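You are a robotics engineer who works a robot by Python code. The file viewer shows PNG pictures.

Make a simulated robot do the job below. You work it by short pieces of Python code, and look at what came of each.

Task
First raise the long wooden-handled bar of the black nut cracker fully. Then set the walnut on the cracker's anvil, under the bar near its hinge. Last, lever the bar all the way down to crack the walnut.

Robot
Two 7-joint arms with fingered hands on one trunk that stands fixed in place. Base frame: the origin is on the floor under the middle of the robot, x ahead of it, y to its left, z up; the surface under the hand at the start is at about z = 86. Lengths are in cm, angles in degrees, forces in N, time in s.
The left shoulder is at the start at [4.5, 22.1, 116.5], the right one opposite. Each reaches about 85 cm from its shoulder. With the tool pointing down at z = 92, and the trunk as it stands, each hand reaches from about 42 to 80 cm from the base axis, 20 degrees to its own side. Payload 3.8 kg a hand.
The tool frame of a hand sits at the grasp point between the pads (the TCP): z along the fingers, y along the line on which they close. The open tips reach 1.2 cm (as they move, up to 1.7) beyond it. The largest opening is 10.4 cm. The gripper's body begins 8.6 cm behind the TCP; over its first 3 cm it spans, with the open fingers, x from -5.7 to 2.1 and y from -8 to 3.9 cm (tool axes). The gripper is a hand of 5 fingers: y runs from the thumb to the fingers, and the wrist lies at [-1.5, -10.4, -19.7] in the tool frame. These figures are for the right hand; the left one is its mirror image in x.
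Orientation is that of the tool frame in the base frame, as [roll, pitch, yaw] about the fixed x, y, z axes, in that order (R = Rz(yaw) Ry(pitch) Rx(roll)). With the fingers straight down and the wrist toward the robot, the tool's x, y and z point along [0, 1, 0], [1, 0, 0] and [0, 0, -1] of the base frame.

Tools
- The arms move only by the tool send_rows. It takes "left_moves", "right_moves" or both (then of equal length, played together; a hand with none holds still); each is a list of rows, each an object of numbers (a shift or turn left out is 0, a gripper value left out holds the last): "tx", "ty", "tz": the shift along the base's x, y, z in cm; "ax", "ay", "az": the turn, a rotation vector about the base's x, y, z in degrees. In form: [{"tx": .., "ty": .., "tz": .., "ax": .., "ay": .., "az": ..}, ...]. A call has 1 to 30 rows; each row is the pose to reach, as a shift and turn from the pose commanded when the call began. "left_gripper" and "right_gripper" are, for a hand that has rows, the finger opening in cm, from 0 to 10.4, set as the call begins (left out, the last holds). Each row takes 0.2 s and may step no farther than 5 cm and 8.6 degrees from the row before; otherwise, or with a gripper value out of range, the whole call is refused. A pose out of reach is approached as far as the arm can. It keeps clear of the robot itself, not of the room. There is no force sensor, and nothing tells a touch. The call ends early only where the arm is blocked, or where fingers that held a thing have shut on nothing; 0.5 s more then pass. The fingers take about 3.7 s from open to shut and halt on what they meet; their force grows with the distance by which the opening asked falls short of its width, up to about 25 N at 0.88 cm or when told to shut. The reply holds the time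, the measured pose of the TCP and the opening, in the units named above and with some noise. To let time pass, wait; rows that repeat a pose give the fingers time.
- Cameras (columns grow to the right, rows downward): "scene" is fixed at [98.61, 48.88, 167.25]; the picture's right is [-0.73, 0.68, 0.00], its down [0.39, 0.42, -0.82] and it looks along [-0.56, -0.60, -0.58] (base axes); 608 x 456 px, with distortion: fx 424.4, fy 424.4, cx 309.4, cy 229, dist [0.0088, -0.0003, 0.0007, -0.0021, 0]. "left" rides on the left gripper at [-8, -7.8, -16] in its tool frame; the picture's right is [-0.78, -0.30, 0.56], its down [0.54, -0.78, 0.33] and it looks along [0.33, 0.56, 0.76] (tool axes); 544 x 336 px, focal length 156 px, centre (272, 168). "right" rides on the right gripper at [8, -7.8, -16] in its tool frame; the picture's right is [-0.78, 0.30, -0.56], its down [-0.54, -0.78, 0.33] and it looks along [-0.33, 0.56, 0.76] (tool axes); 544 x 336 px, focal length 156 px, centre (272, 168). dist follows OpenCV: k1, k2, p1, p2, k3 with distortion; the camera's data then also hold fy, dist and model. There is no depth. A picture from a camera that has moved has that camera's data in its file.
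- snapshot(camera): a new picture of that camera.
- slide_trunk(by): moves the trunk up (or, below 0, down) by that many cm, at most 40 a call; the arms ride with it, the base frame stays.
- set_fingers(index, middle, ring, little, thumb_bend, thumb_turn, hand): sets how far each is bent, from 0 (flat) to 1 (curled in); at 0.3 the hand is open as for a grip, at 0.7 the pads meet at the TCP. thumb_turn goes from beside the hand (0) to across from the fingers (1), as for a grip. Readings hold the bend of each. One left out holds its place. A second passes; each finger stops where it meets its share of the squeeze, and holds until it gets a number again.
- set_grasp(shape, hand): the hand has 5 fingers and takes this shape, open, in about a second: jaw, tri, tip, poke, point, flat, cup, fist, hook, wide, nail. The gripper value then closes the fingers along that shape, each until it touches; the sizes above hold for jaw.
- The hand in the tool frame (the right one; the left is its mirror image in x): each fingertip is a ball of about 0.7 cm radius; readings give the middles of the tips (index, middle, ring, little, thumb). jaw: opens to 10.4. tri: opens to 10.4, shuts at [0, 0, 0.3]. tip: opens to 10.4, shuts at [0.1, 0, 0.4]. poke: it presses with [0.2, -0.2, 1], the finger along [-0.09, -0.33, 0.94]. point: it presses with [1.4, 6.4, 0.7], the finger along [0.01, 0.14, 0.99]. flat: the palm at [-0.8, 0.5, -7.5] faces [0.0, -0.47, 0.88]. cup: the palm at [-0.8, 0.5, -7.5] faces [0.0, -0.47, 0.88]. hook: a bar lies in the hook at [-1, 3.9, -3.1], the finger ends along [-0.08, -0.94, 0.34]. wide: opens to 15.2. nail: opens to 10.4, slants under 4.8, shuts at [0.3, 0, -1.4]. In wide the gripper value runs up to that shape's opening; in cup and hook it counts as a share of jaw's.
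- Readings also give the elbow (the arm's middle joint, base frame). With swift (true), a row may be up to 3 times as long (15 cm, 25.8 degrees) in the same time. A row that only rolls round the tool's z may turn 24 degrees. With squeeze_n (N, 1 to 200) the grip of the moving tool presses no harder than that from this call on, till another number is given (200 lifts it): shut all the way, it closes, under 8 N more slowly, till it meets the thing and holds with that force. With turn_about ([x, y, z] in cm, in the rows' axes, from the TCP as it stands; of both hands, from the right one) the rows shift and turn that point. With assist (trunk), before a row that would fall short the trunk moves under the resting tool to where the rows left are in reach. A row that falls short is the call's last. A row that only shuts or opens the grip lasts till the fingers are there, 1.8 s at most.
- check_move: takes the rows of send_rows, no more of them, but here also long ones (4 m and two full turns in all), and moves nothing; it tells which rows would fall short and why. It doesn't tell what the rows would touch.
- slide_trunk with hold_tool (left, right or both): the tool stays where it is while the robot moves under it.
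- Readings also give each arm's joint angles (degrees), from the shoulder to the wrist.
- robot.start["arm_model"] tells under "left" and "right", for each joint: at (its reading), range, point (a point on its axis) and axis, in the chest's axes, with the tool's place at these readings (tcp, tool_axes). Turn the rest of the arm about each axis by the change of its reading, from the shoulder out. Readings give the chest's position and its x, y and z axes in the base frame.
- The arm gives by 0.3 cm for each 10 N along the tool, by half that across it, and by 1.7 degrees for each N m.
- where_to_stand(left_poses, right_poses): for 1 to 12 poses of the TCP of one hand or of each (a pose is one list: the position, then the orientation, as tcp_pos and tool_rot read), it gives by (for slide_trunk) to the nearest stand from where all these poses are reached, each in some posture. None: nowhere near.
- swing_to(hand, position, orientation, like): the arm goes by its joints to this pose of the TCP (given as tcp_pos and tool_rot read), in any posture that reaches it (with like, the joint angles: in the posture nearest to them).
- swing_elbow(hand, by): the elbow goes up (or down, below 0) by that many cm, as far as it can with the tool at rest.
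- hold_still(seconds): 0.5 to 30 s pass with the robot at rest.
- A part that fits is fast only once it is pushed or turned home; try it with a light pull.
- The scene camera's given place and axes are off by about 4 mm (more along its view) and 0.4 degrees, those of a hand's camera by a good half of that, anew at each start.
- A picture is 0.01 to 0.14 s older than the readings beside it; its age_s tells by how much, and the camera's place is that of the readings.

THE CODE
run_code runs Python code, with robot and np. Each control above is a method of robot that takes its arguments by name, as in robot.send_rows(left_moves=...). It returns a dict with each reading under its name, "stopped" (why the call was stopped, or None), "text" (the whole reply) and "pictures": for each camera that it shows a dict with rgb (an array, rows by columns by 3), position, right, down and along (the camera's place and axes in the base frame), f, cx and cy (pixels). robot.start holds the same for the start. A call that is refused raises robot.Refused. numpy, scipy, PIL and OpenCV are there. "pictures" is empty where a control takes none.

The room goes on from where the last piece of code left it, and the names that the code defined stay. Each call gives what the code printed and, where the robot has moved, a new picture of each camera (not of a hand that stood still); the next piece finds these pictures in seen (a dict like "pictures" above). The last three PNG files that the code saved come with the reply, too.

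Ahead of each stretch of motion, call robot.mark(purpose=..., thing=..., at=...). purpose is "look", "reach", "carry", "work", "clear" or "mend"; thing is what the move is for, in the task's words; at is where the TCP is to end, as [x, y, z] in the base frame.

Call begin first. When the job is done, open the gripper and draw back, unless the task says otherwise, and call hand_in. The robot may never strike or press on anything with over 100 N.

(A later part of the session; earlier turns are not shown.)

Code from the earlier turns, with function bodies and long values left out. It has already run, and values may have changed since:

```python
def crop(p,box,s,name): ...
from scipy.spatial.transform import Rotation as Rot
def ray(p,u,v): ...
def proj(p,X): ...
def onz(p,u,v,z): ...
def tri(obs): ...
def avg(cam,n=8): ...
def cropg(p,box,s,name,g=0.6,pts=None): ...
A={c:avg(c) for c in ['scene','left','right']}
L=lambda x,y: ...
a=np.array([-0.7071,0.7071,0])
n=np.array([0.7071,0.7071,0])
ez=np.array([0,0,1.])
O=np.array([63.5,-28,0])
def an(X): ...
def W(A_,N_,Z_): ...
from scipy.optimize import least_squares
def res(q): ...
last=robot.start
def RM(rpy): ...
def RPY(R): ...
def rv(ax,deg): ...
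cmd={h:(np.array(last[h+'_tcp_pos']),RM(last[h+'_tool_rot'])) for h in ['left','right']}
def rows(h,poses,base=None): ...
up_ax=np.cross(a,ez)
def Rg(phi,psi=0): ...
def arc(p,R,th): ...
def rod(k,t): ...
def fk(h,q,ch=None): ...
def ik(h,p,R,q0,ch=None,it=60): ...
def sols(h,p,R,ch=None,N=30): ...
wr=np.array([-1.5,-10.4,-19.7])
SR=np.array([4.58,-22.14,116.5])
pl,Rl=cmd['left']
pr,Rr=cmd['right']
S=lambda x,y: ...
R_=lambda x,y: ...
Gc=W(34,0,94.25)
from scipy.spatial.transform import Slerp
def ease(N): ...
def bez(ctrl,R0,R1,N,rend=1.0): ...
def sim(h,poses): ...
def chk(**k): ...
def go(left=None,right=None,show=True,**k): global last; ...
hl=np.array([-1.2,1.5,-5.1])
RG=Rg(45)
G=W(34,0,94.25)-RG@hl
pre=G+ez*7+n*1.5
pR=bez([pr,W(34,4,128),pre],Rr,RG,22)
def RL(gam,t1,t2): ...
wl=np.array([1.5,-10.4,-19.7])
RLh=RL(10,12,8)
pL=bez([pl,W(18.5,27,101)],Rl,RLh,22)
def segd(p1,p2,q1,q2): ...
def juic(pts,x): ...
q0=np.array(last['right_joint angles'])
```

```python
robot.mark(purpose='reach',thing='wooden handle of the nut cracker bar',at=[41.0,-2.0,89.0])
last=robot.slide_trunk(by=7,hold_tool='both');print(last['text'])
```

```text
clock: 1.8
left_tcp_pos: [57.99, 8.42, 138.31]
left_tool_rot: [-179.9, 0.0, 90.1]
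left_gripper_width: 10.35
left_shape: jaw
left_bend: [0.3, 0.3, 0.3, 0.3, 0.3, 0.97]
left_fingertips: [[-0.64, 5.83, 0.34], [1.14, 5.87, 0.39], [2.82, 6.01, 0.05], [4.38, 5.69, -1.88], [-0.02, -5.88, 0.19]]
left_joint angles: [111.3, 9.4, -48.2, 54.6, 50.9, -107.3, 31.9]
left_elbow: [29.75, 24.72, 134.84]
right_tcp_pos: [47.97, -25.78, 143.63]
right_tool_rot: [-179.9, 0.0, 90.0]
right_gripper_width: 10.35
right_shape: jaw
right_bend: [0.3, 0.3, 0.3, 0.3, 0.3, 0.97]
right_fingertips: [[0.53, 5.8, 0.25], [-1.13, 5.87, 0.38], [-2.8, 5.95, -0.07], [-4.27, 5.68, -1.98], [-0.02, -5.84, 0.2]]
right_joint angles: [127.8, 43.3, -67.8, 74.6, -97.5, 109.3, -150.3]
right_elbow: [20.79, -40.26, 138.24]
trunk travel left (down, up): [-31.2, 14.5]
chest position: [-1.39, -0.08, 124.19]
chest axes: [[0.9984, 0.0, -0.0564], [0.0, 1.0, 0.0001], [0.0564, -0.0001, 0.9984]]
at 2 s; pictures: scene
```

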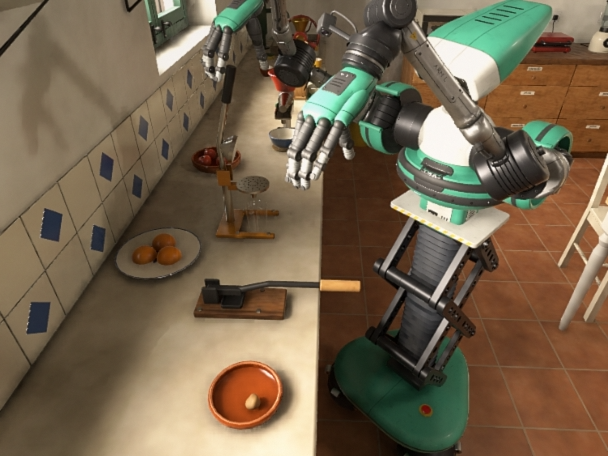

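```python
def sync(h): cmd[h]=(np.array(last[h+'_tcp_pos']),RM(last[h+'_tool_rot']))
r=robot.check_move(left_moves=[{'tx':0}],right_moves=[{'tx':0}]);print(r['text'])
sync('left');sync('right')
for h in cmd: print(cmd[h][0]+np.array(last[h+'_fingertips'])@cmd[h][1].T)
hl=np.array([-1.2,0.4,-5.4]);Gc=W(34.3,0,94.25)
def grip(th,phi,back=0):
    R=Rg(phi);return arc(Gc-R@hl-R[:,2]*back,R,th)
def phis(th): return np.interp(th,[0,90,120],[25,80,95])
pre,Rpre=grip(0,20,8.5)
pR=bez([cmd['right'][0],W(34,2,128),pre],cmd['right'][1],Rpre,20)
RLh=RL(10,12,20)
pL=bez([cmd['left'][0],W(18,26,100)],cmd['left'][1],RLh,20)
full=pR+[grip(0,25)]+[grip(t,phis(t)) for t in range(10,121,10)]
sim('right',full);sim('left',pL[-1:]+[(W(16,28.9,88.4),RLh)])
chk(left=pL,right=pR)
chk(right=full[3:])
```

```text
every row is in reach
left fingertips at the last pose, as now bent (base frame): [[63.7, 7.7, 138.3], [63.8, 9.4, 138.2], [63.9, 11.1, 138.6], [63.6, 12.6, 140.5], [52.0, 8.3, 138.4]]
right fingertips at the last pose, as now bent (base frame): [[53.6, -25.2, 143.5], [53.7, -26.9, 143.4], [53.7, -28.6, 143.8], [53.5, -30.1, 145.7], [41.9, -25.8, 143.6]]
[[ 63.82   7.79 137.96]
 [ 63.86   9.57 137.91]
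 [ 63.99  11.25 138.25]
 [ 63.68  12.81 140.18]
 [ 52.11   8.39 138.13]]
[[ 53.77 -25.25 143.37]
 [ 53.84 -26.91 143.24]
 [ 53.92 -28.58 143.69]
 [ 53.65 -30.05 145.6 ]
 [ 42.13 -25.8  143.44]]
[ 13.  -9. 143.] [ 127.   44.  -67.   77.  -97.  109. -149.] 0.0 el [ 21. -39. 138.] wr [ 20. -18. 163.] 52.2
[ 14.  -8. 142.] [ 125.   45.  -67.   81.  -96.  107. -147.] 0.0 el [ 21. -39. 137.] wr [ 21. -17. 162.] 51.0
[ 16.  -8. 141.] [ 124.   46.  -66.   86.  -95.  106. -144.] 0.0 el [ 21. -39. 136.] wr [ 22. -17. 160.] 49.4
[ 18.  -7. 139.] [ 122.   47.  -66.   91.  -94.  104. -141.] 0.0 el [ 20. -40. 135.] wr [ 23. -17. 159.] 47.6
[ 20.  -6. 138.] [ 120.   49.  -65.   97.  -93.  101. -139.] 0.0 el [ 20. -40. 135.] wr [ 25. -16. 157.] 45.5
[ 22.  -5. 135.] [ 117.   50.  -65.  103.  -93.   98. -136.] 0.0 el [ 19. -41. 134.] wr [ 27. -16. 154.] 43.2
[ 24.  -4. 133.] [ 114.   51.  -65.  110.  -93.   94. -134.] 0.0 el [ 19. -41. 132.] wr [ 28. -16. 151.] 40.7
[ 26.  -3. 130.] [ 111.   53.  -65.  116.  -95.   90. -132.] 0.0 el [ 19. -41. 131.] wr [ 30. -15. 148.] 38.2
[ 27.  -2. 127.] [ 108.   54.  -66.  121.  -97.   85. -130.] 0.0 el [ 19. -42. 130.] wr [ 31. -15. 145.] 35.7
[ 29.  -2. 124.] [ 105.   56.  -68.  127. -100.   80. -128.] 0.0 el [ 18. -42. 129.] wr [ 32. -15. 142.] 33.2
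[ 30.  -1. 121.] [ 101.   57.  -69.  132. -105.   75. -127.] 0.0 el [ 18. -43. 128.] wr [ 33. -15. 138.] 30.9
[ 32.  -1. 118.] [  97.   59.  -72.  136. -111.   70. -126.] 0.0 el [ 18. -43. 126.] wr [ 34. -15. 134.] 29.0
[ 33.  -1. 114.] [  93.   60.  -75.  139. -118.   65. -125.] 0.0 el [ 18. -44. 125.] wr [ 34. -16. 131.] 27.4
[ 34.  -1. 111.] [  88.   61.  -78.  141. -125.   60. -125.] 0.0 el [ 18. -44. 123.] wr [ 35. -16. 127.] 26.4
[ 34.  -1. 108.] [  84.   62.  -82.  142. -133.   56. -125.] 0.0 el [ 19. -45. 122.] wr [ 35. -16. 124.] 25.8
[ 35.  -1. 105.] [  79.   63.  -85.  143. -140.   51. -125.] 0.0 el [ 19. -46. 120.] wr [ 35. -17. 120.] 25.7
[ 35.  -1. 102.] [  75.   64.  -87.  142. -147.   47. -125.] 0.0 el [ 19. -46. 119.] wr [ 34. -17. 117.] 26.1
[ 35.  -1. 100.] [  72.   65.  -89.  141. -152.   43. -125.] 0.0 el [ 19. -47. 119.] wr [ 34. -18. 115.] 26.6
[35. -1. 98.] [  70.   65.  -90.  140. -156.   40. -125.] 0.0 el [ 20. -47. 118.] wr [ 34. -18. 113.] 27.1
[35. -1. 97.] [  68.   65.  -91.  139. -159.   38. -125.] 0.0 el [ 20. -47. 117.] wr [ 34. -18. 112.] 27.5
[35.  2. 89.] [  19.   49.  -53.  125. -164.   32. -152.] 0.0 el [ 28. -48. 104.] wr [ 34. -16. 103.] 34.1
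[35.  2. 95.] [  21.   53.  -49.  129. -153.   27. -147.] 0.0 el [ 26. -49. 106.] wr [ 32. -17. 106.] 32.2
[ 34.   3. 101.] [  23.   57.  -44.  131. -143.   22. -142.] 0.0 el [ 25. -50. 108.] wr [ 30. -17. 110.] 31.4
[ 32.   3. 107.] [  25.   60.  -39.  131. -134.   17. -135.] 0.0 el [ 24. -50. 110.] wr [ 27. -18. 113.] 31.5
[ 28.   4. 113.] [  26.   61.  -33.  128. -127.   14. -129.] 0.0 el [ 24. -50. 110.] wr [ 24. -18. 115.] 32.4
[ 24.   4. 117.] [  27.   59.  -27.  125. -123.   14. -122.] 0.0 el [ 24. -50. 110.] wr [ 21. -18. 118.] 34.1
[ 19.   5. 121.] [  28.   55.  -22.  120. -121.   17. -114.] 0.0 el [ 24. -48. 109.] wr [ 18. -18. 120.] 36.4
[ 13.   5. 124.] [  31.   49.  -17.  113. -122.   22. -107.] 0.0 el [ 24. -46. 108.] wr [ 15. -17. 122.] 39.2
[  7.   5. 125.] [  36.   44.  -14.  105. -125.   28.  -99.] 0.0 el [ 23. -43. 107.] wr [ 11. -17. 123.] 42.5
[  0.   5. 126.] [  42.   39.  -13.   95. -129.   34.  -93.] 0.0 el [ 23. -40. 108.] wr [  7. -16. 124.] 46.2
[ -6.   5. 125.] [  49.   36.  -13.   83. -129.   38.  -89.] 0.0 el [ 22. -37. 109.] wr [  3. -15. 125.] 50.4
[-12.   5. 123.] [  58.   33.  -14.   68. -129.   41.  -88.] 0.0 el [ 21. -34. 112.] wr [ -2. -14. 125.] 54.9
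[-18.   5. 120.] [  69.   28.  -16.   45. -129.   43.  -91.] 0.0 el [ 20. -31. 116.] wr [ -7. -13. 125.] 59.5
[ 18.  26. 100.] [ 70.  17. -66.  69.  33. -52.  14.] 0.0 el [ 64.  16. 114.] wr [ 31.  18. 116.] 54.6
[16. 29. 88.] [ 67.   6. -69.  40.  34. -32.   8.] 0.0 el [ 60.  11. 112.] wr [ 29.  21. 105.] 60.4
every row is in reach
left fingertips at the last pose, as now bent (base frame): [[73.5, -0.7, 101.0], [74.5, 0.6, 101.5], [75.2, 1.9, 102.5], [75.0, 2.9, 104.6], [64.4, 6.3, 98.9]]
right fingertips at the last pose, as now bent (base frame): [[40.8, 0.4, 98.9], [42.1, -0.7, 98.9], [43.2, -2.0, 99.2], [43.6, -3.6, 100.9], [33.4, -7.8, 95.0]]
every row is in reach
right fingertips at the last pose, as now bent (base frame): [[83.4, -40.7, 117.6], [82.9, -40.1, 116.1], [82.0, -39.7, 114.6], [79.9, -40.3, 113.5], [76.7, -32.6, 122.9]]
at 2 s; pictures: scene
```

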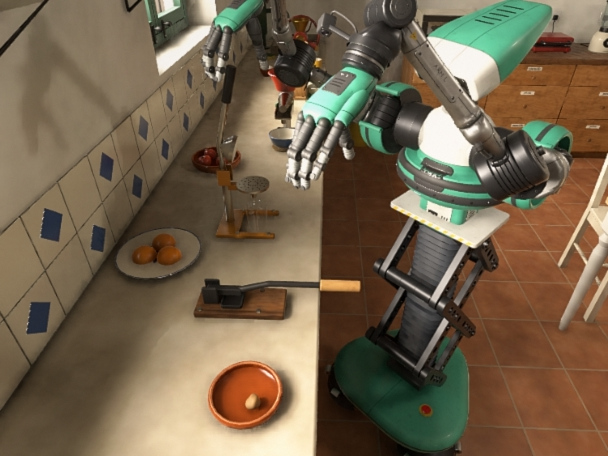

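```python
robot.mark(purpose='reach',thing='wooden handle of the nut cracker bar',at=[float(x) for x in grip(0,25)[0]])
go(left=pL,right=pR,right_gripper=7.0)
```

```text
clock: 6.4
left_tcp_pos: [69.13, 2.98, 100.35]
left_tool_rot: [167.4, -19.7, 59.0]
left_gripper_width: 10.35
left_shape: jaw
left_bend: [0.3, 0.3, 0.3, 0.3, 0.3, 0.97]
left_fingertips: [[-0.64, 5.83, 0.34], [1.14, 5.87, 0.39], [2.82, 6.01, 0.05], [4.38, 5.69, -1.88], [-0.02, -5.88, 0.19]]
left_joint angles: [72.1, 18.0, -68.4, 69.2, 34.8, -52.2, 15.4]
left_elbow: [29.56, 28.62, 114.45]
right_tcp_pos: [37.31, -3.89, 97.23]
right_tool_rot: [160.2, -0.2, 135.0]
right_gripper_width: 7.25
right_shape: jaw
right_bend: [0.43, 0.43, 0.43, 0.43, 0.42, 0.99]
right_fingertips: [[0.62, 4.2, 0.42], [-1.11, 4.19, 0.38], [-2.65, 4.33, 0.0], [-4.32, 4.46, -1.34], [0.08, -4.27, 0.26]]
right_joint angles: [69.6, 65.4, -92.3, 139.3, -158.4, 38.0, -124.8]
right_elbow: [16.26, -47.73, 117.34]
left joints allow a turn about the tool's z of: [60.0, -90.0]
right joints allow a turn about the tool's z of: [10.0, -30.0]
trunk travel left (down, up): [-31.2, 14.5]
chest position: [-1.38, -0.02, 124.04]
chest axes: [[0.9984, 0.0, -0.057], [0.0, 1.0, 0.0], [0.057, 0.0, 0.9984]]
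left err(a,n,z) [-0.07 -0.11  0.35] rot [ 0.2   0.04 -0.28] stopped None
right err(a,n,z) [ 0.07 -0.03  0.2 ] rot [0.   0.28 0.  ] stopped None
at 6 s; pictures: scene, right, left
```

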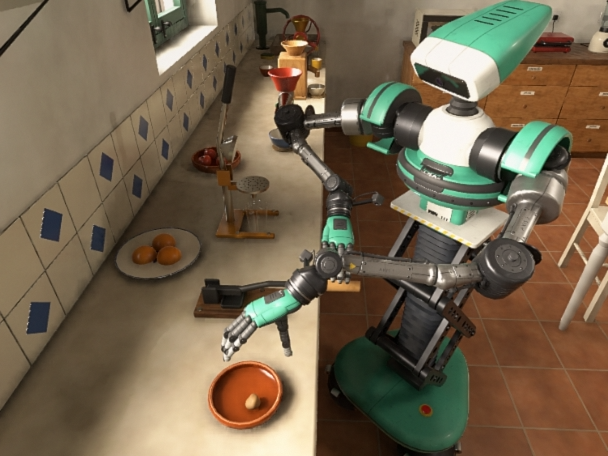

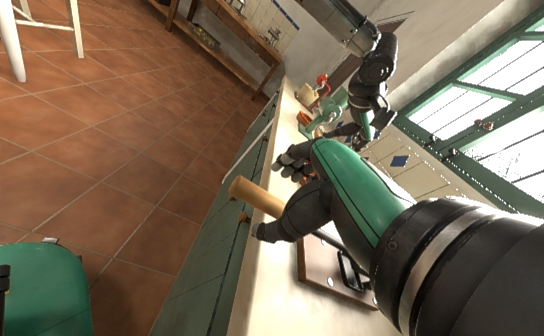

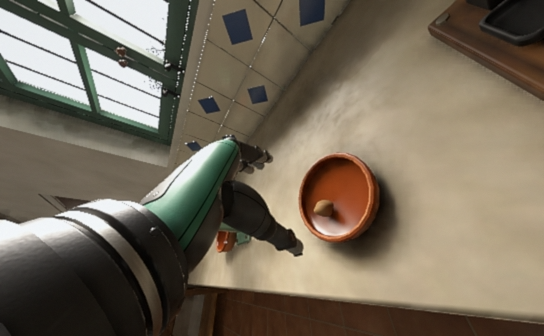

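```python
sync('left');sync('right')
B={c:avg(c,5) for c in ['scene','left','right']}
ring=lambda A_,r=1.38,N_=0,Z_=94.25:[W(A_,N_+r*np.cos(t),Z_+r*np.sin(t)) for t in np.linspace(0,6.28,13)]
cropg(B['right'],(215,130,385,310),6,'a.png',pts=ring(39.3)+ring(29.3)+[W(16.2,-.1,94.2),W(8.7,-.1,92),W(4.4,3.2,89.3),W(9.4,3.2,89.3),W(9.4,-3.3,89.3),W(4.4,-3.3,89.3),W(13.8,-3.83,88.6)])
cropg(B['left'],(290,145,390,250),9,'b.png',pts=[W(16,28.9,88.4)])
cropg(B['left'],(420,0,544,100),8,'c.png',pts=[W(4.4,3.2,89.3),W(9.4,3.2,89.3),W(-1.2,3.93,88.58)])
```

```text
at 6 s; pictures: a.png, b.png, c.png
```

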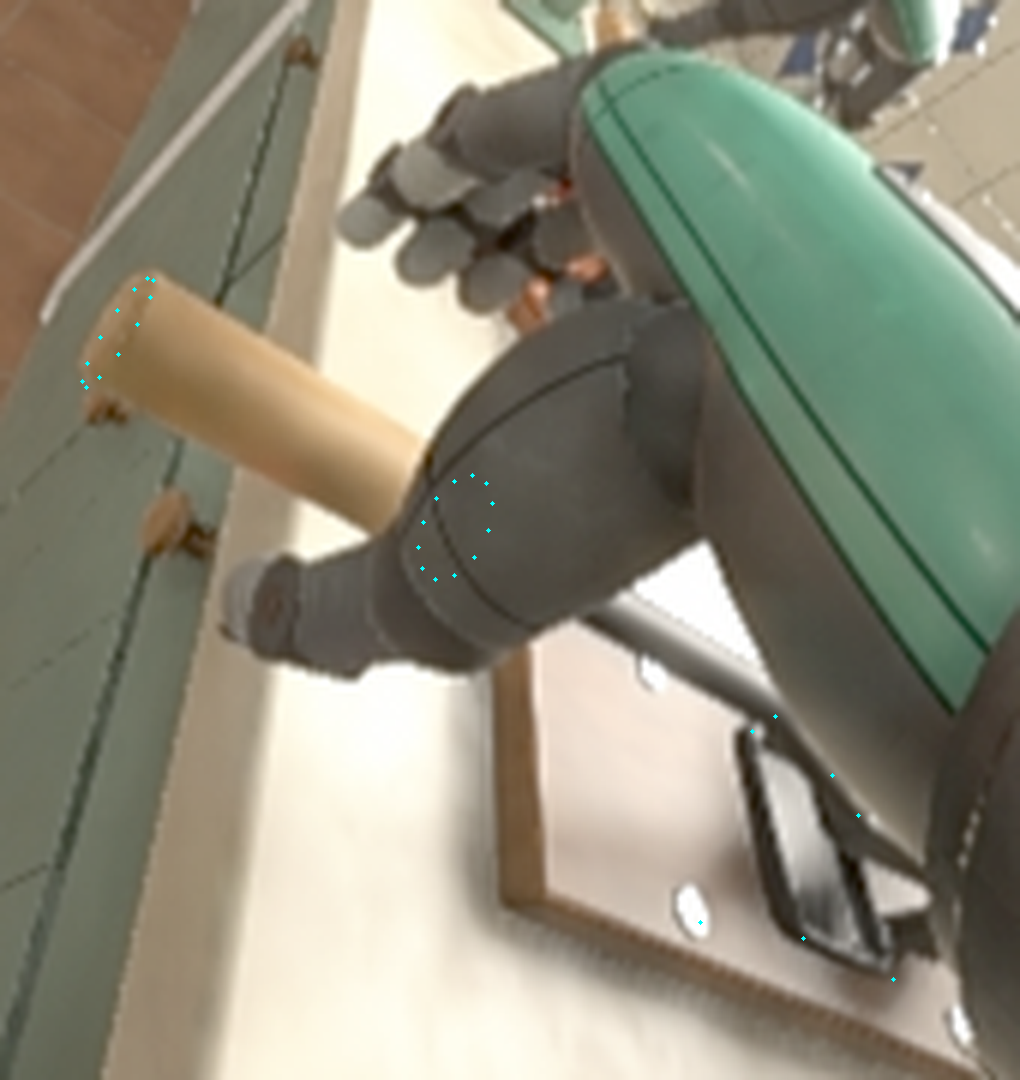

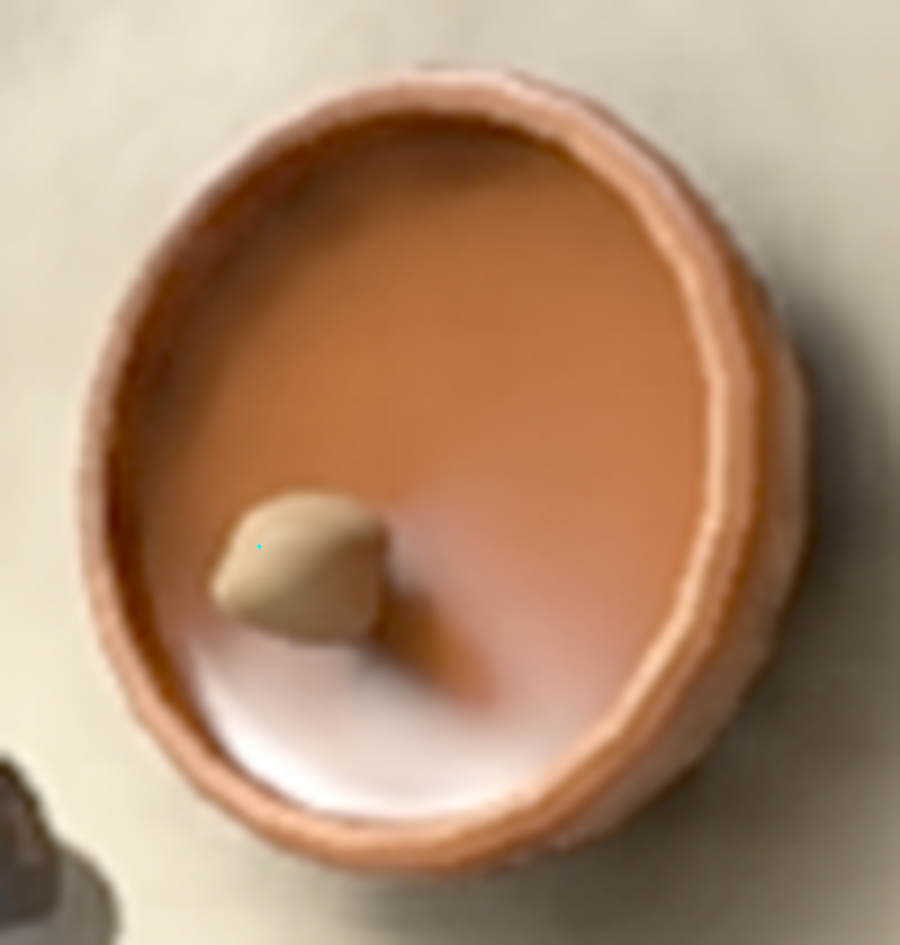

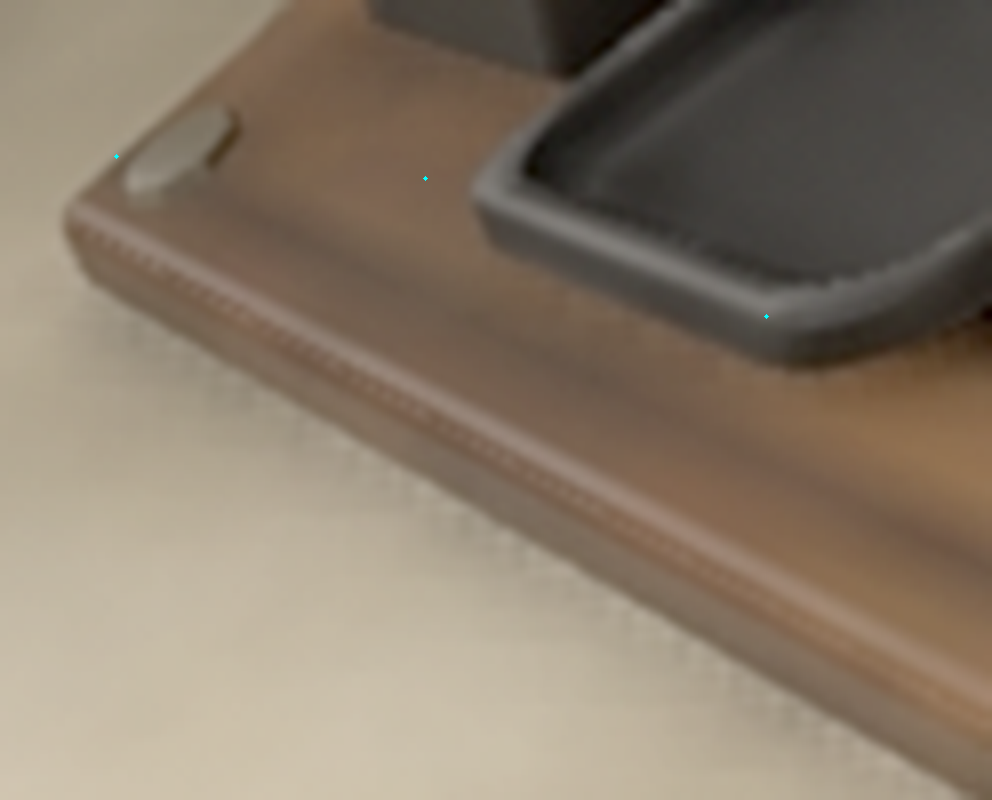

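```python
def mk(cam,p,box,s): return lambda x,y:(cam,p,box[0]+x/s,box[1]+y/s)
S5=mk('scene',A['scene'],(180,250),5);L5=mk('left',A['left'],(310,130),5);R6=mk('right',A['right'],(70,110),6)
S10=mk('scene',A['scene'],(188,268),10);L12=mk('left',A['left'],(410,140),12);R12=mk('right',A['right'],(155,170),12)
BR=mk('right',B['right'],(215,130),6);BLn=mk('left',B['left'],(290,145),9);BLc=mk('left',B['left'],(420,0),8)
OBS={'screw1':[S10(118,410),L12(268,142),R12(756,158),BLc(180,148)],
'screw2':[S10(706,430),L12(177,674),R12(318,267),BR(652,668)],
'screw3':[S10(742,213),L12(618,768),R12(372,490),BR(692,910)],
'screw4':[L12(715,183),R12(812,345),BR(962,1022)],
'baseNR':[S5(535,197),L5(772,488),R6(583,657),BR(547,893)],
'baseFL':[S5(70,310),L5(594,95),R6(897,426),BLc(62,205)],
'baseNL':[S5(522,324),L5(530,424),R6(547,510)],
'hend':[S5(902,182),R6(54,700),BR(117,328)],
'nut':[mk('scene',A['scene'],(238,386),24)(355,385),mk('left',A['left'],(325,170),24)(350,332),mk('right',A['right'],(146,124),24)(335,305),BLn(308,568)],
'anvLF':[S10(332,375),L12(278,328),R12(612,208),BLc(470,187)],
'anvLN':[S10(533,378),L12(245,515),R12(462,245),BLc(785,335)],
'anvRN':[L12(645,572),R12(512,425),BR(805,935)],
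'anvRF':[L12(668,372),R12(662,375),BR(893,965)],
'chLFt':[S10(145,200),L12(450,105)],'chLNt':[S10(280,203),L12(430,235)],'chRFt':[S10(170,112),L12(655,118)],'chRNt':[S10(305,116),L12(627,258)],
'chLNb':[S10(298,355),L12(372,300),BLc(560,78)],
'hstart':[S5(700,176),L5(642,632),R6(357,622)],
'sieve':[mk('scene',A['scene'],(100,30),4)(610,617),mk('right',A['right'],(170,170),5)(350,650)],
'orange':[mk('scene',A['scene'],(100,30),4)(277,902),mk('right',A['right'],(170,170),5)(440,240)],
}
st=robot.start
tr=pr+np.array(st['right_fingertips'])@Rr.T;tl=pl+np.array(st['left_fingertips'])@Rl.T
Sa=mk('scene',A['scene'],(275,55),7);Sb=mk('scene',A['scene'],(195,0),10);Rc=mk('right',A['right'],(230,120),6)
KN=[(tl[4],Sa(517,693)),(tl[3],Sa(277,838)),(tl[2],Sa(212,905)),(tr[0],Sb(232,780)),(tr[4],Sb(690,665)),(tr[0],Rc(292,234)),(tr[1],Rc(343,272)),(tr[2],Rc(405,298)),(tr[4],Rc(140,755))]
CAL={c:np.zeros(6) for c in ['scene','left','right']}
def cor(cam,p,cal=None):
    d=(cal or CAL)[cam];M=np.stack([p['right'],p['down'],p['along']],1);q=dict(p)
    q['position']=p['position']+M@d[:3];M=M@Rot.from_rotvec(d[3:],degrees=True).as_matrix()
    q['right'],q['down'],q['along']=M.T;return q
def BA():
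    names=list(OBS);X0=[tri([o[1:] for o in OBS[k]])[0] for k in names]
    sg=np.r_[.4,.4,.7,.4,.4,.4,[.2,.2,.3,.25,.25,.25]*2]
    def res(v):
        cal=dict(zip(['scene','left','right'],v[:18].reshape(3,6)));X=v[18:].reshape(-1,3);out=list(v[:18]/sg)
        for k,x in zip(names,X):
            for c,p,u,w in OBS[k]: out+=list((proj(cor(c,p,cal),x)[0]-[u,w])/0.5)
        for x,(c,p,u,w) in KN: out+=list((proj(cor(c,p,cal),x)[0]-[u,w])/1.0)
        return out
    s=least_squares(res,np.r_[np.zeros(18),np.ravel(X0)],loss='soft_l1')
    CAL.update(zip(['scene','left','right'],s.x[:18].reshape(3,6)));print(CAL)
    X=dict(zip(names,s.x[18:].reshape(-1,3)))
    for k in names: print(k,an(X[k]),[np.round(proj(cor(c,p),X[k])[0]-[u,w],1).tolist() for c,p,u,w in OBS[k]])
    return X
X=BA()
```

```text
{'scene': array([ 0.44, -0.  , -0.16, -0.07, -0.09,  0.04]), 'left': array([-0.34, -0.03,  0.2 , -0.02,  0.08, -0.18]), 'right': array([-0.15, -0.08, -0.19, -0.16, -0.06, -0.06])}
screw1 [-1.07  3.69 88.32] [[-0.2, -0.3], [1.9, 0.3], [-0.4, 0.6], [-0.2, 0.2]]
screw2 [13.98  3.95 88.41] [[-0.2, -0.3], [-0.3, 0.1], [-0.6, -0.3], [-0.0, 0.4]]
screw3 [13.97 -3.67 88.43] [[0.1, 0.5], [0.3, 0.0], [-0.2, -0.5], [0.1, 0.0]]
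screw4 [-0.85 -3.56 88.66] [[-0.3, -0.1], [-0.7, 0.1], [0.1, 0.3]]
baseNR [20.33 -4.78 88.14] [[-0.6, -1.1], [-0.3, 0.6], [0.2, -0.2], [-0.2, 0.0]]
baseFL [-2.21  4.75 88.16] [[0.2, 0.1], [1.5, -0.1], [-0.2, 0.2], [-0.2, 0.1]]
baseNL [20.47  4.86 88.12] [[-0.7, 0.1], [0.2, 0.8], [-0.2, -0.5]]
hend [39.54  0.12 94.07] [[-0.2, -0.1], [0.6, 0.2], [-0.2, -0.4]]
nut [16.25 28.83 87.73] [[-0.0, 0.2], [0.5, 0.6], [-0.1, 0.8], [-0.4, -0.1]]
anvLF [ 4.5   3.27 89.2 ] [[0.1, 0.1], [0.5, 0.1], [-0.0, -0.1], [-0.1, 0.0]]
anvLN [ 9.6   3.53 89.55] [[-0.3, 0.1], [-0.7, -0.7], [-0.1, -0.9], [0.2, -0.0]]
anvRN [ 9.48 -3.37 89.36] [[0.1, 0.1], [0.4, 0.2], [-0.1, -0.2]]
anvRF [ 4.56 -3.14 89.49] [[-0.2, 0.1], [-0.0, 0.0], [0.1, 0.1]]
chLFt [-0.02  1.73 93.65] [[0.1, 0.0], [0.0, -0.1]]
chLNt [ 3.36  1.65 93.59] [[0.0, 0.0], [0.0, -0.1]]
chRFt [-0.11 -1.49 93.67] [[0.3, 0.1], [0.0, -0.4]]
chRNt [ 3.41 -1.41 93.72] [[0.3, 0.1], [0.0, -0.4]]
chLNb [ 3.13  1.81 88.41] [[-0.2, 0.0], [-0.6, -0.0], [0.1, -0.1]]
hstart [29.53 -0.01 94.01] [[0.4, -0.1], [-0.0, -0.9], [-0.1, 0.3]]
sieve [  7.45 -37.49 101.57] [[0.4, 0.1], [0.3, -0.1]]
orange [-15.73 -18.04  87.75] [[0.1, 0.0], [0.2, -0.1]]
at 6 s; pictures: none, as the robot has not moved
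```

```python
H=W(1.68,0.1,91.85);Gc=W(34.5,0.08,94.05)
g0,Rg0=grip(0,25)
p=bez([cmd['right'][0],g0],cmd['right'][1],Rg0,7)
chk(right=p+[grip(t,phis(t)) for t in range(5,111,5)])
go(right=p,right_gripper=4.0,show=False)
go(right=[p[-1]],right_gripper=0,squeeze_n=12)
```

```text
every row is in reach
right fingertips at the last pose, as now bent (base frame): [[78.8, -35.0, 122.3], [78.4, -34.6, 120.7], [77.7, -34.6, 119.2], [76.5, -35.2, 117.6], [72.9, -29.3, 124.6]]
right err(a,n,z) [-0.15 -0.15 -0.06] rot [ 0.07 -0.21  0.  ] stopped None
clock: 10.6
left_tcp_pos: [69.17, 3.01, 100.35]
left_tool_rot: [167.3, -19.7, 59.0]
left_gripper_width: 10.35
left_shape: jaw
left_bend: [0.3, 0.3, 0.3, 0.3, 0.3, 0.97]
left_fingertips: [[-0.64, 5.83, 0.34], [1.14, 5.87, 0.39], [2.82, 6.01, 0.05], [4.38, 5.69, -1.88], [-0.02, -5.88, 0.19]]
left_joint angles: [72.1, 18.0, -68.4, 69.1, 34.8, -52.1, 15.4]
left_elbow: [29.78, 28.57, 114.4]
right_tcp_pos: [39.68, -1.51, 88.94]
right_tool_rot: [155.0, 0.1, 134.9]
right_gripper_width: 0.01
right_shape: jaw
right_bend: [0.68, 0.71, 0.71, 0.68, 0.7, 1.0]
right_fingertips: [[0.55, 0.55, 0.5], [-1.19, 0.33, 0.42], [-2.67, 0.17, 0.06], [-4.2, 1.3, -1.2], [0.05, -0.67, 0.34]]
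right_joint angles: [16.4, 47.4, -50.9, 124.9, -163.5, 32.9, -154.4]
right_elbow: [9.23, -42.04, 103.33]
right joints allow a turn about the tool's z of: [10.0, -20.0]
trunk travel left (down, up): [-31.2, 14.5]
chest position: [-1.31, -0.08, 124.08]
chest axes: [[0.9984, 0.0001, -0.0567], [-0.0001, 1.0, -0.0001], [0.0567, 0.0001, 0.9984]]
right err(a,n,z) [-0.13 -0.11 -0.05] rot [-0.07 -0.07 -0.1 ] stopped None
at 11 s; pictures: scene, right
```

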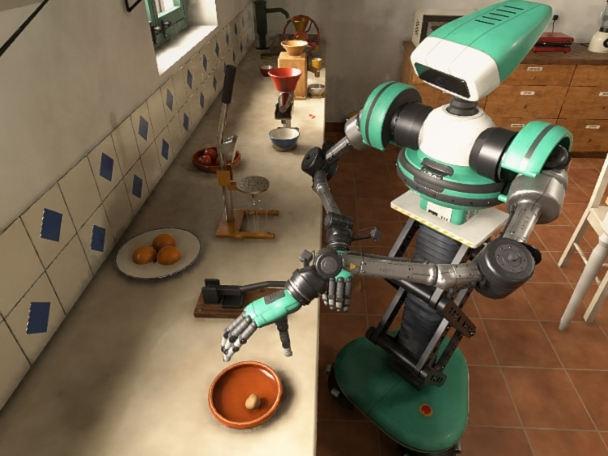

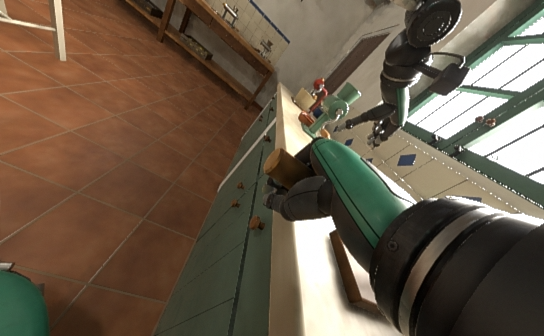

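```python
C={c:cor(c,avg(c,5)) for c in ['scene','right']}
pL_,RL_=cmd['left'];lc=pL_+RL_@[-8,-7.8,-16];print(an(lc))
cropg(C['right'],(245,125,365,245),8,'a.png',g=0.5,pts=ring(39.5,1.38,.08,94.05))
cropg(C['right'],(350,0,490,150),6,'b.png',g=0.5,pts=[lc])
cropg(C['scene'],(280,210,400,330),8,'c.png',g=0.6,pts=[lc])
for t in range(20,70,5):
    p,R=grip(t,phis(t));print(t,an(p),min(np.linalg.norm(p+R@np.array(v)-lc) for v in [[0,0,.4],[-2.7,0,0],[0,2.5,-3.5],[-2.7,2.5,-3.5]]).round(1))
```

```text
[ 25.74  11.34 110.75]
20 [ 34.45   3.03 101.28] 11.6
25 [ 33.43   3.27 104.25] 9.8
30 [ 32.14   3.49 107.13] 8.7
35 [ 30.59   3.71 109.88] 8.4
40 [ 28.78   3.92 112.48] 7.5
45 [ 26.73   4.12 114.91] 7.6
50 [ 24.45   4.31 117.15] 8.8
55 [ 21.97   4.48 119.17] 10.7
60 [ 19.31   4.64 120.95] 12.9
65 [ 16.48   4.79 122.48] 15.4
at 11 s; pictures: a.png, b.png, c.png
```

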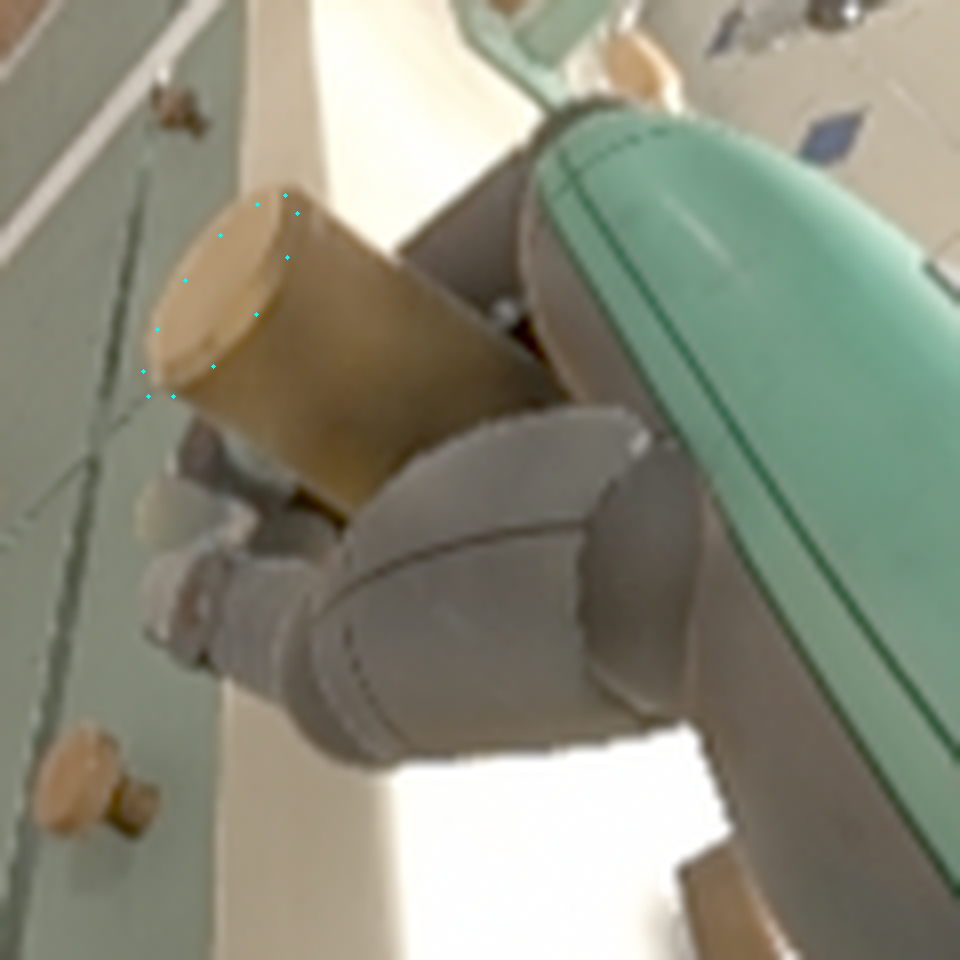

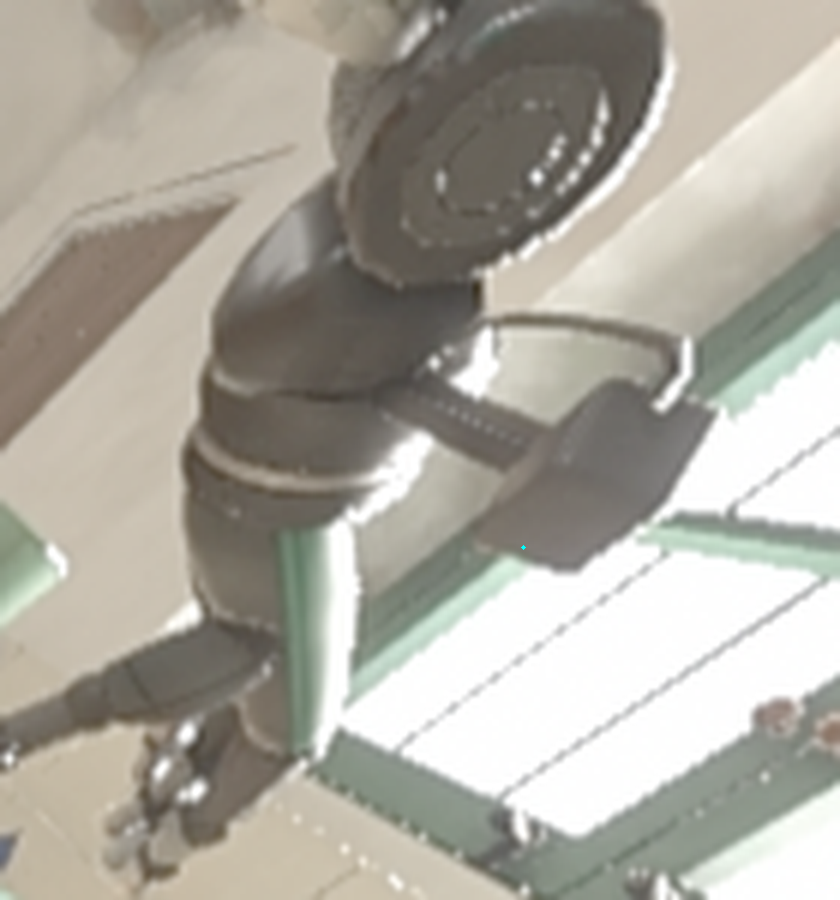

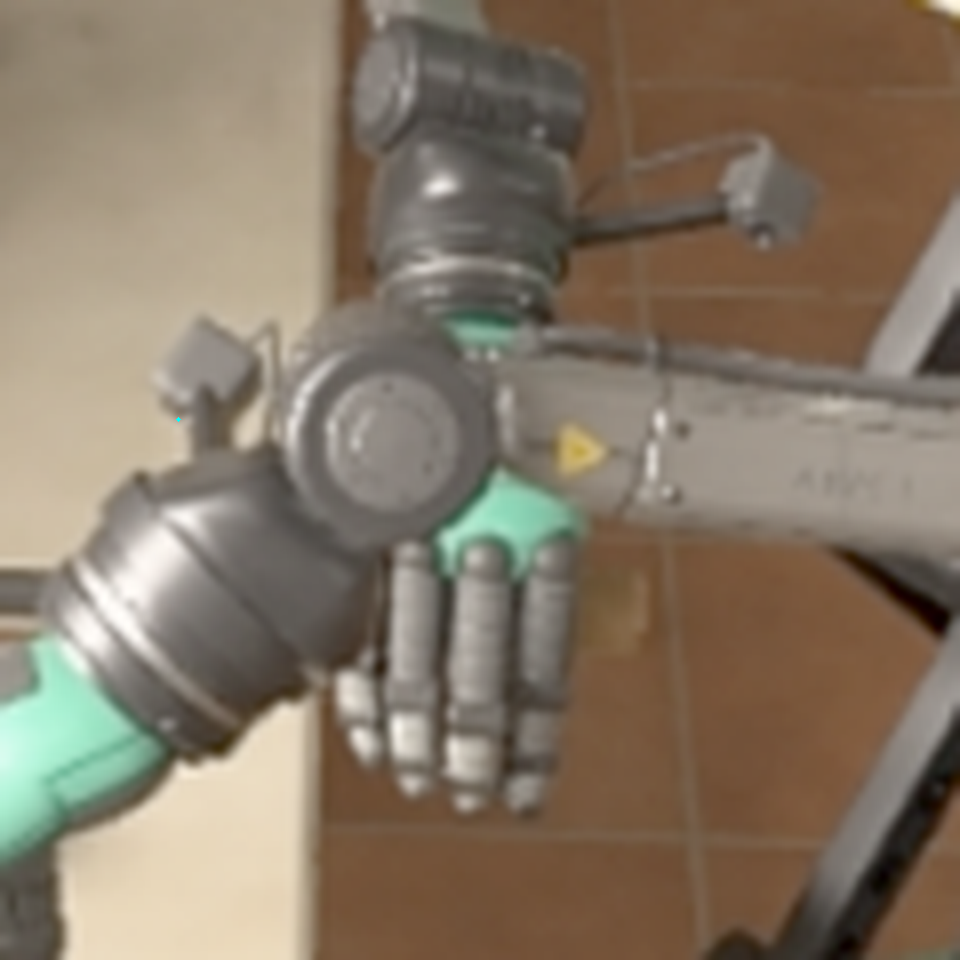

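```python
def onn(p,u,v,N_):
    o,d=ray(p,u,v);return o+d*(N_-(o-O)@n)/(d@n)
for xy in [(494,590),(475,450),(503,290),(524,145)]: print('juicer',an(onn(cor('scene',A['scene']),100+xy[0]/4,30+xy[1]/4,-37.4)))
robot.mark(purpose='work',thing='long wooden-handled bar of the nut cracker',at=[float(x) for x in grip(100,phis(100))[0]])
ths=55*ease(17)
go(right=[grip(t,phis(t)) for t in ths])
def barpts(t): return [arc(W(*v),np.eye(3),t)[0] for v in [(39.5,.1,94.05),(29.5,.1,94.05),(16.4,.1,94.05),(8.8,.1,91.85),(1.68,.1,91.85)]]
C={c:cor(c,avg(c,3)) for c in ['scene','right']}
cropg(C['right'],(245,125,365,245),8,'a.png',g=0.5,pts=[arc(x,np.eye(3),55)[0] for x in ring(39.5,1.38,.08,94.05)])
cropg(C['scene'],(170,120,370,330),5,'b.png',g=0.6,pts=barpts(55))
```

```text
juicer [ -1.57 -37.4  103.86]
juicer [ -1.58 -37.4  115.57]
juicer [  1.92 -37.4  127.62]
juicer [  4.48 -37.4  137.43]
clock: 14.4
left_tcp_pos: [69.15, 2.95, 100.34]
left_tool_rot: [167.4, -19.7, 59.0]
left_gripper_width: 10.35
left_shape: jaw
left_bend: [0.3, 0.3, 0.3, 0.3, 0.3, 0.97]
left_fingertips: [[-0.64, 5.83, 0.34], [1.14, 5.87, 0.39], [2.82, 6.01, 0.05], [4.38, 5.69, -1.88], [-0.02, -5.88, 0.19]]
left_joint angles: [72.1, 17.9, -68.4, 69.1, 34.8, -52.1, 15.4]
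left_elbow: [29.78, 28.57, 114.4]
right_tcp_pos: [51.22, -9.34, 119.09]
right_tool_rot: [121.3, -55.1, 135.0]
right_gripper_width: 0.01
right_shape: jaw
right_bend: [0.69, 0.71, 0.72, 0.67, 0.71, 1.0]
right_fingertips: [[0.55, 0.29, 0.38], [-1.07, 0.09, 0.37], [-2.67, -0.04, 0.02], [-4.32, 1.41, -1.31], [-0.08, -0.43, 0.24]]
right_joint angles: [24.9, 54.9, -21.5, 123.5, -121.9, 17.2, -119.3]
right_elbow: [11.82, -45.39, 108.67]
right joints allow a turn about the tool's z of: [340.0, -10.0]
trunk travel left (down, up): [-31.2, 14.5]
chest position: [-1.32, -0.11, 124.08]
chest axes: [[0.9984, 0.0001, -0.0565], [-0.0001, 1.0, 0.0001], [0.0565, -0.0001, 0.9984]]
right err(a,n,z) [-0.1   0.03 -0.08] rot [ 0.11  0.03 -0.07] stopped None
at 14 s; pictures: scene, right, a.png, b.png
```

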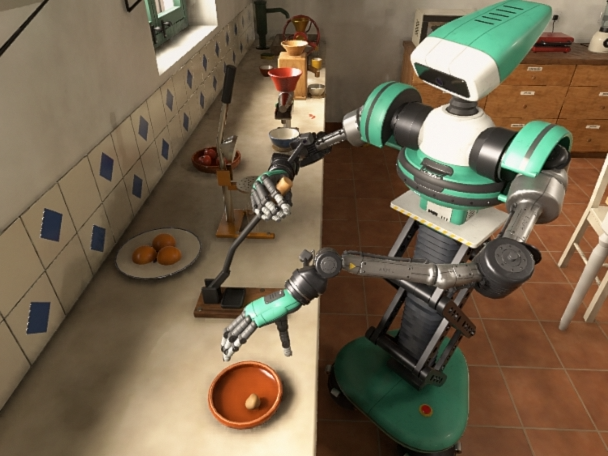

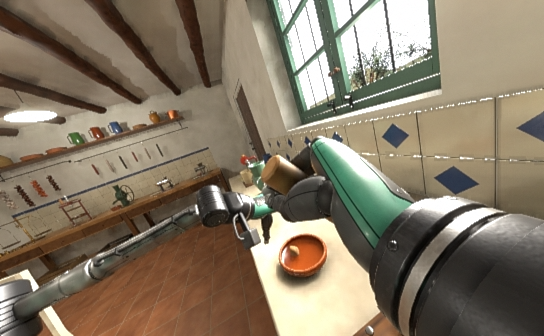

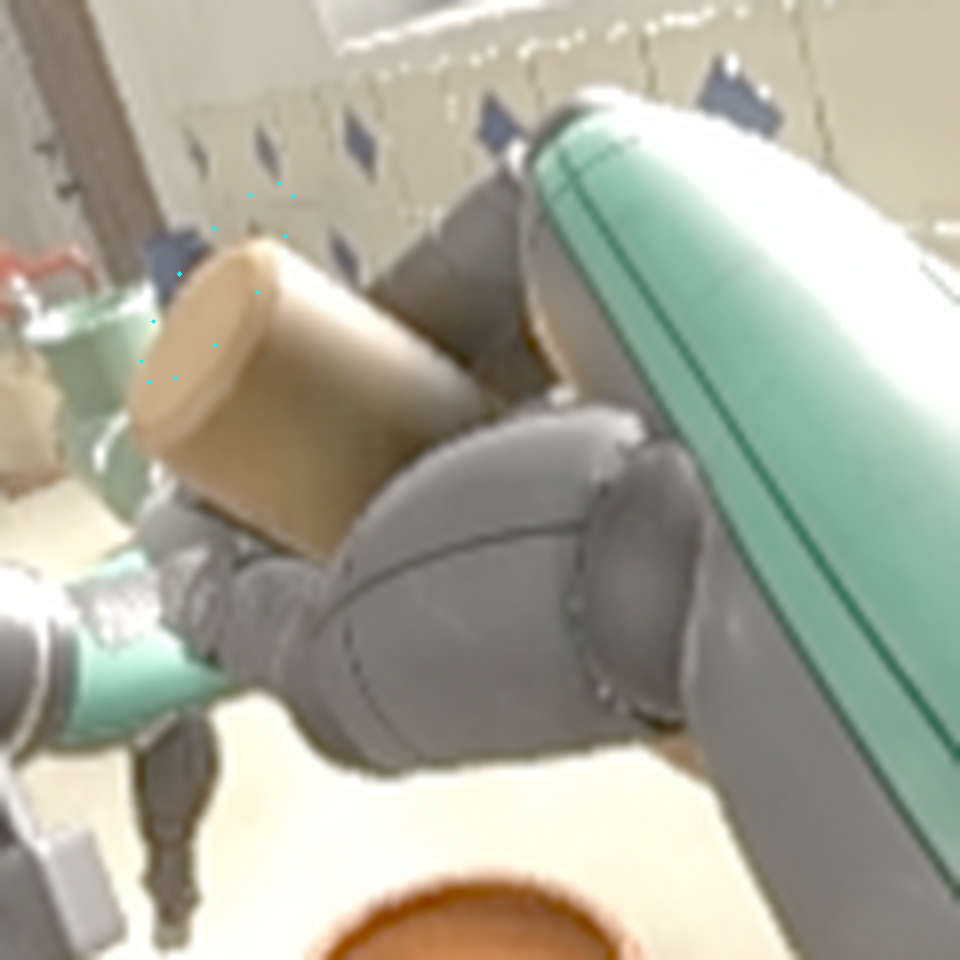

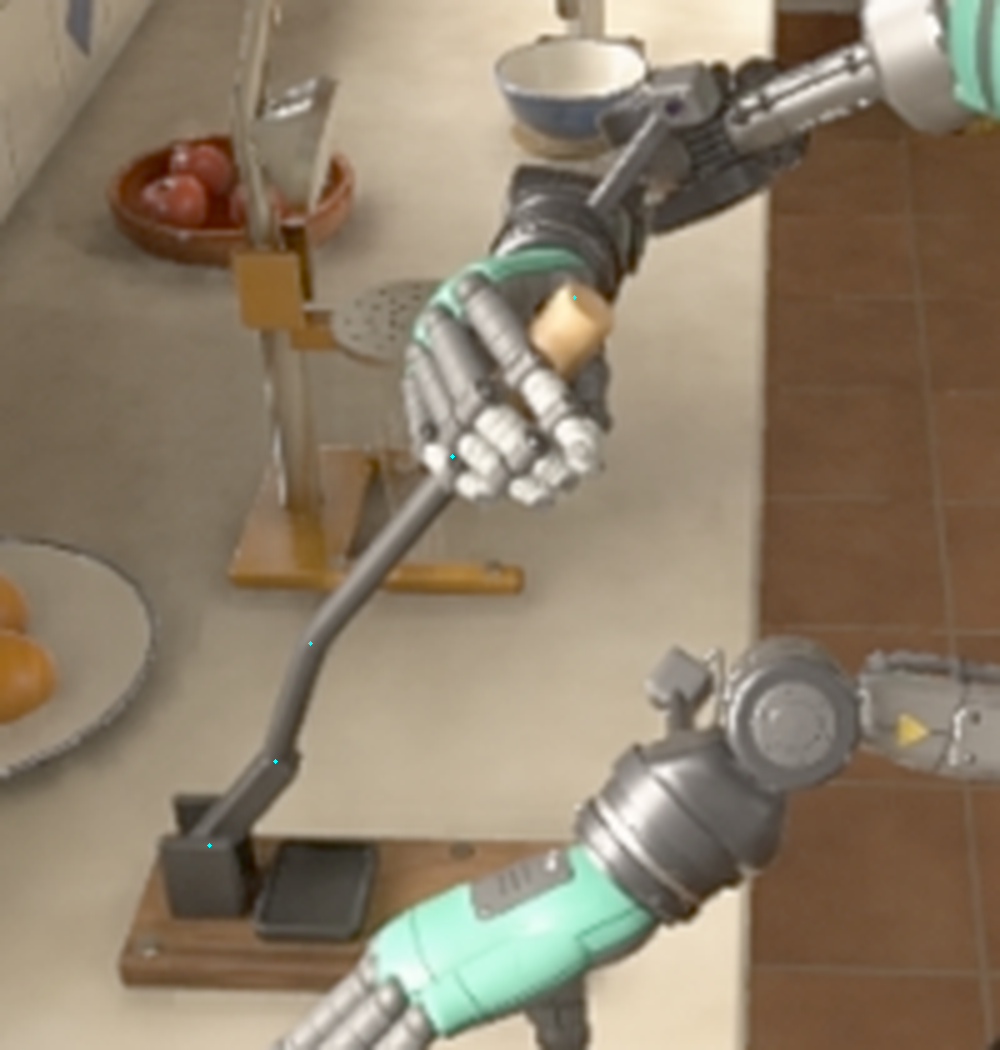

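```python
def lag():
    p,R=cmd['right'];pm=np.array(last['right_tcp_pos']);Rm=RM(last['right_tool_rot'])
    c=p+R@hl;m=pm+Rm@hl;t=np.cross(up_ax,c-H);t/=np.linalg.norm(t)
    return float((c-m)@t)
print('lag0',lag())
th=55
while th<88:
    go(right=[grip(t,phis(t)) for t in (th+1.5,th+3)],show=False);th+=3
    print(th,'lag',round(lag(),2),last['right_fingertips'][4],an(last['right_elbow']))
    if lag()>0.25 or last['stopped'] or last['right_fingertips'][4][1]<-0.9: break
C={c:cor(c,avg(c,3)) for c in ['scene','right']}
cropg(C['right'],(245,125,365,245),8,'a.png',g=0.5,pts=[arc(x,np.eye(3),th)[0] for x in ring(39.5,1.38,.08,94.05)])
cropg(C['scene'],(170,120,370,330),5,'b.png',g=0.6,pts=barpts(th))
```

```text
lag0 -0.03256091156320653
right err(a,n,z) [ 0.04 -0.17 -0.05] rot [-0.01 -0.13 -0.33] stopped None
58 lag 0.08 [-0.08, -0.43, 0.24] [ 24.61 -48.1  108.14]
right err(a,n,z) [ 0.07 -0.13 -0.13] rot [-0.2  -0.22 -0.32] stopped None
61 lag 0.14 [-0.08, -0.43, 0.24] [ 24.44 -47.56 107.5 ]
right err(a,n,z) [ 0.02 -0.12 -0.17] rot [-0.29 -0.28 -0.09] stopped None
64 lag 0.08 [-0.08, -0.43, 0.24] [ 24.43 -47.06 107.38]
right err(a,n,z) [ 0.06 -0.03 -0.18] rot [-0.13 -0.16 -0.55] stopped None
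67 lag 0.15 [-0.08, -0.43, 0.24] [ 24.2  -46.18 106.85]
right err(a,n,z) [-0.03 -0.23 -0.15] rot [ 0.03 -0.03 -0.52] stopped None
70 lag 0.05 [-0.08, -0.28, 0.14] [ 24.42 -45.17 106.31]
right err(a,n,z) [ 0.11  0.   -0.09] rot [-0.    0.29 -0.12] stopped None
73 lag 0.14 [-0.12, -0.4, 0.22] [ 24.53 -44.29 106.31]
right err(a,n,z) [-0.06 -0.16 -0.13] rot [-0.01 -0.13 -0.25] stopped None
76 lag -0.01 [-0.12, -0.4, 0.22] [ 24.24 -43.26 105.96]
right err(a,n,z) [ 0.08 -0.14 -0.08] rot [-0.22 -0.2  -0.32] stopped None
79 lag 0.12 [-0.12, -0.4, 0.22] [ 24.22 -42.42 106.01]
right err(a,n,z) [ 0.18  0.02 -0.14] rot [-0.04  0.18 -0.5 ] stopped None
82 lag 0.24 [-0.12, -0.4, 0.22] [ 24.01 -41.39 105.75]
right err(a,n,z) [ 1.3  -0.11 -0.02] rot [ 0.33 -0.96 -2.82] stopped None
85 lag 1.54 [-0.2, -0.91, 0.27] [ 24.74 -39.83 105.2 ]
at 23 s; pictures: scene, right, left, a.png, b.png
```

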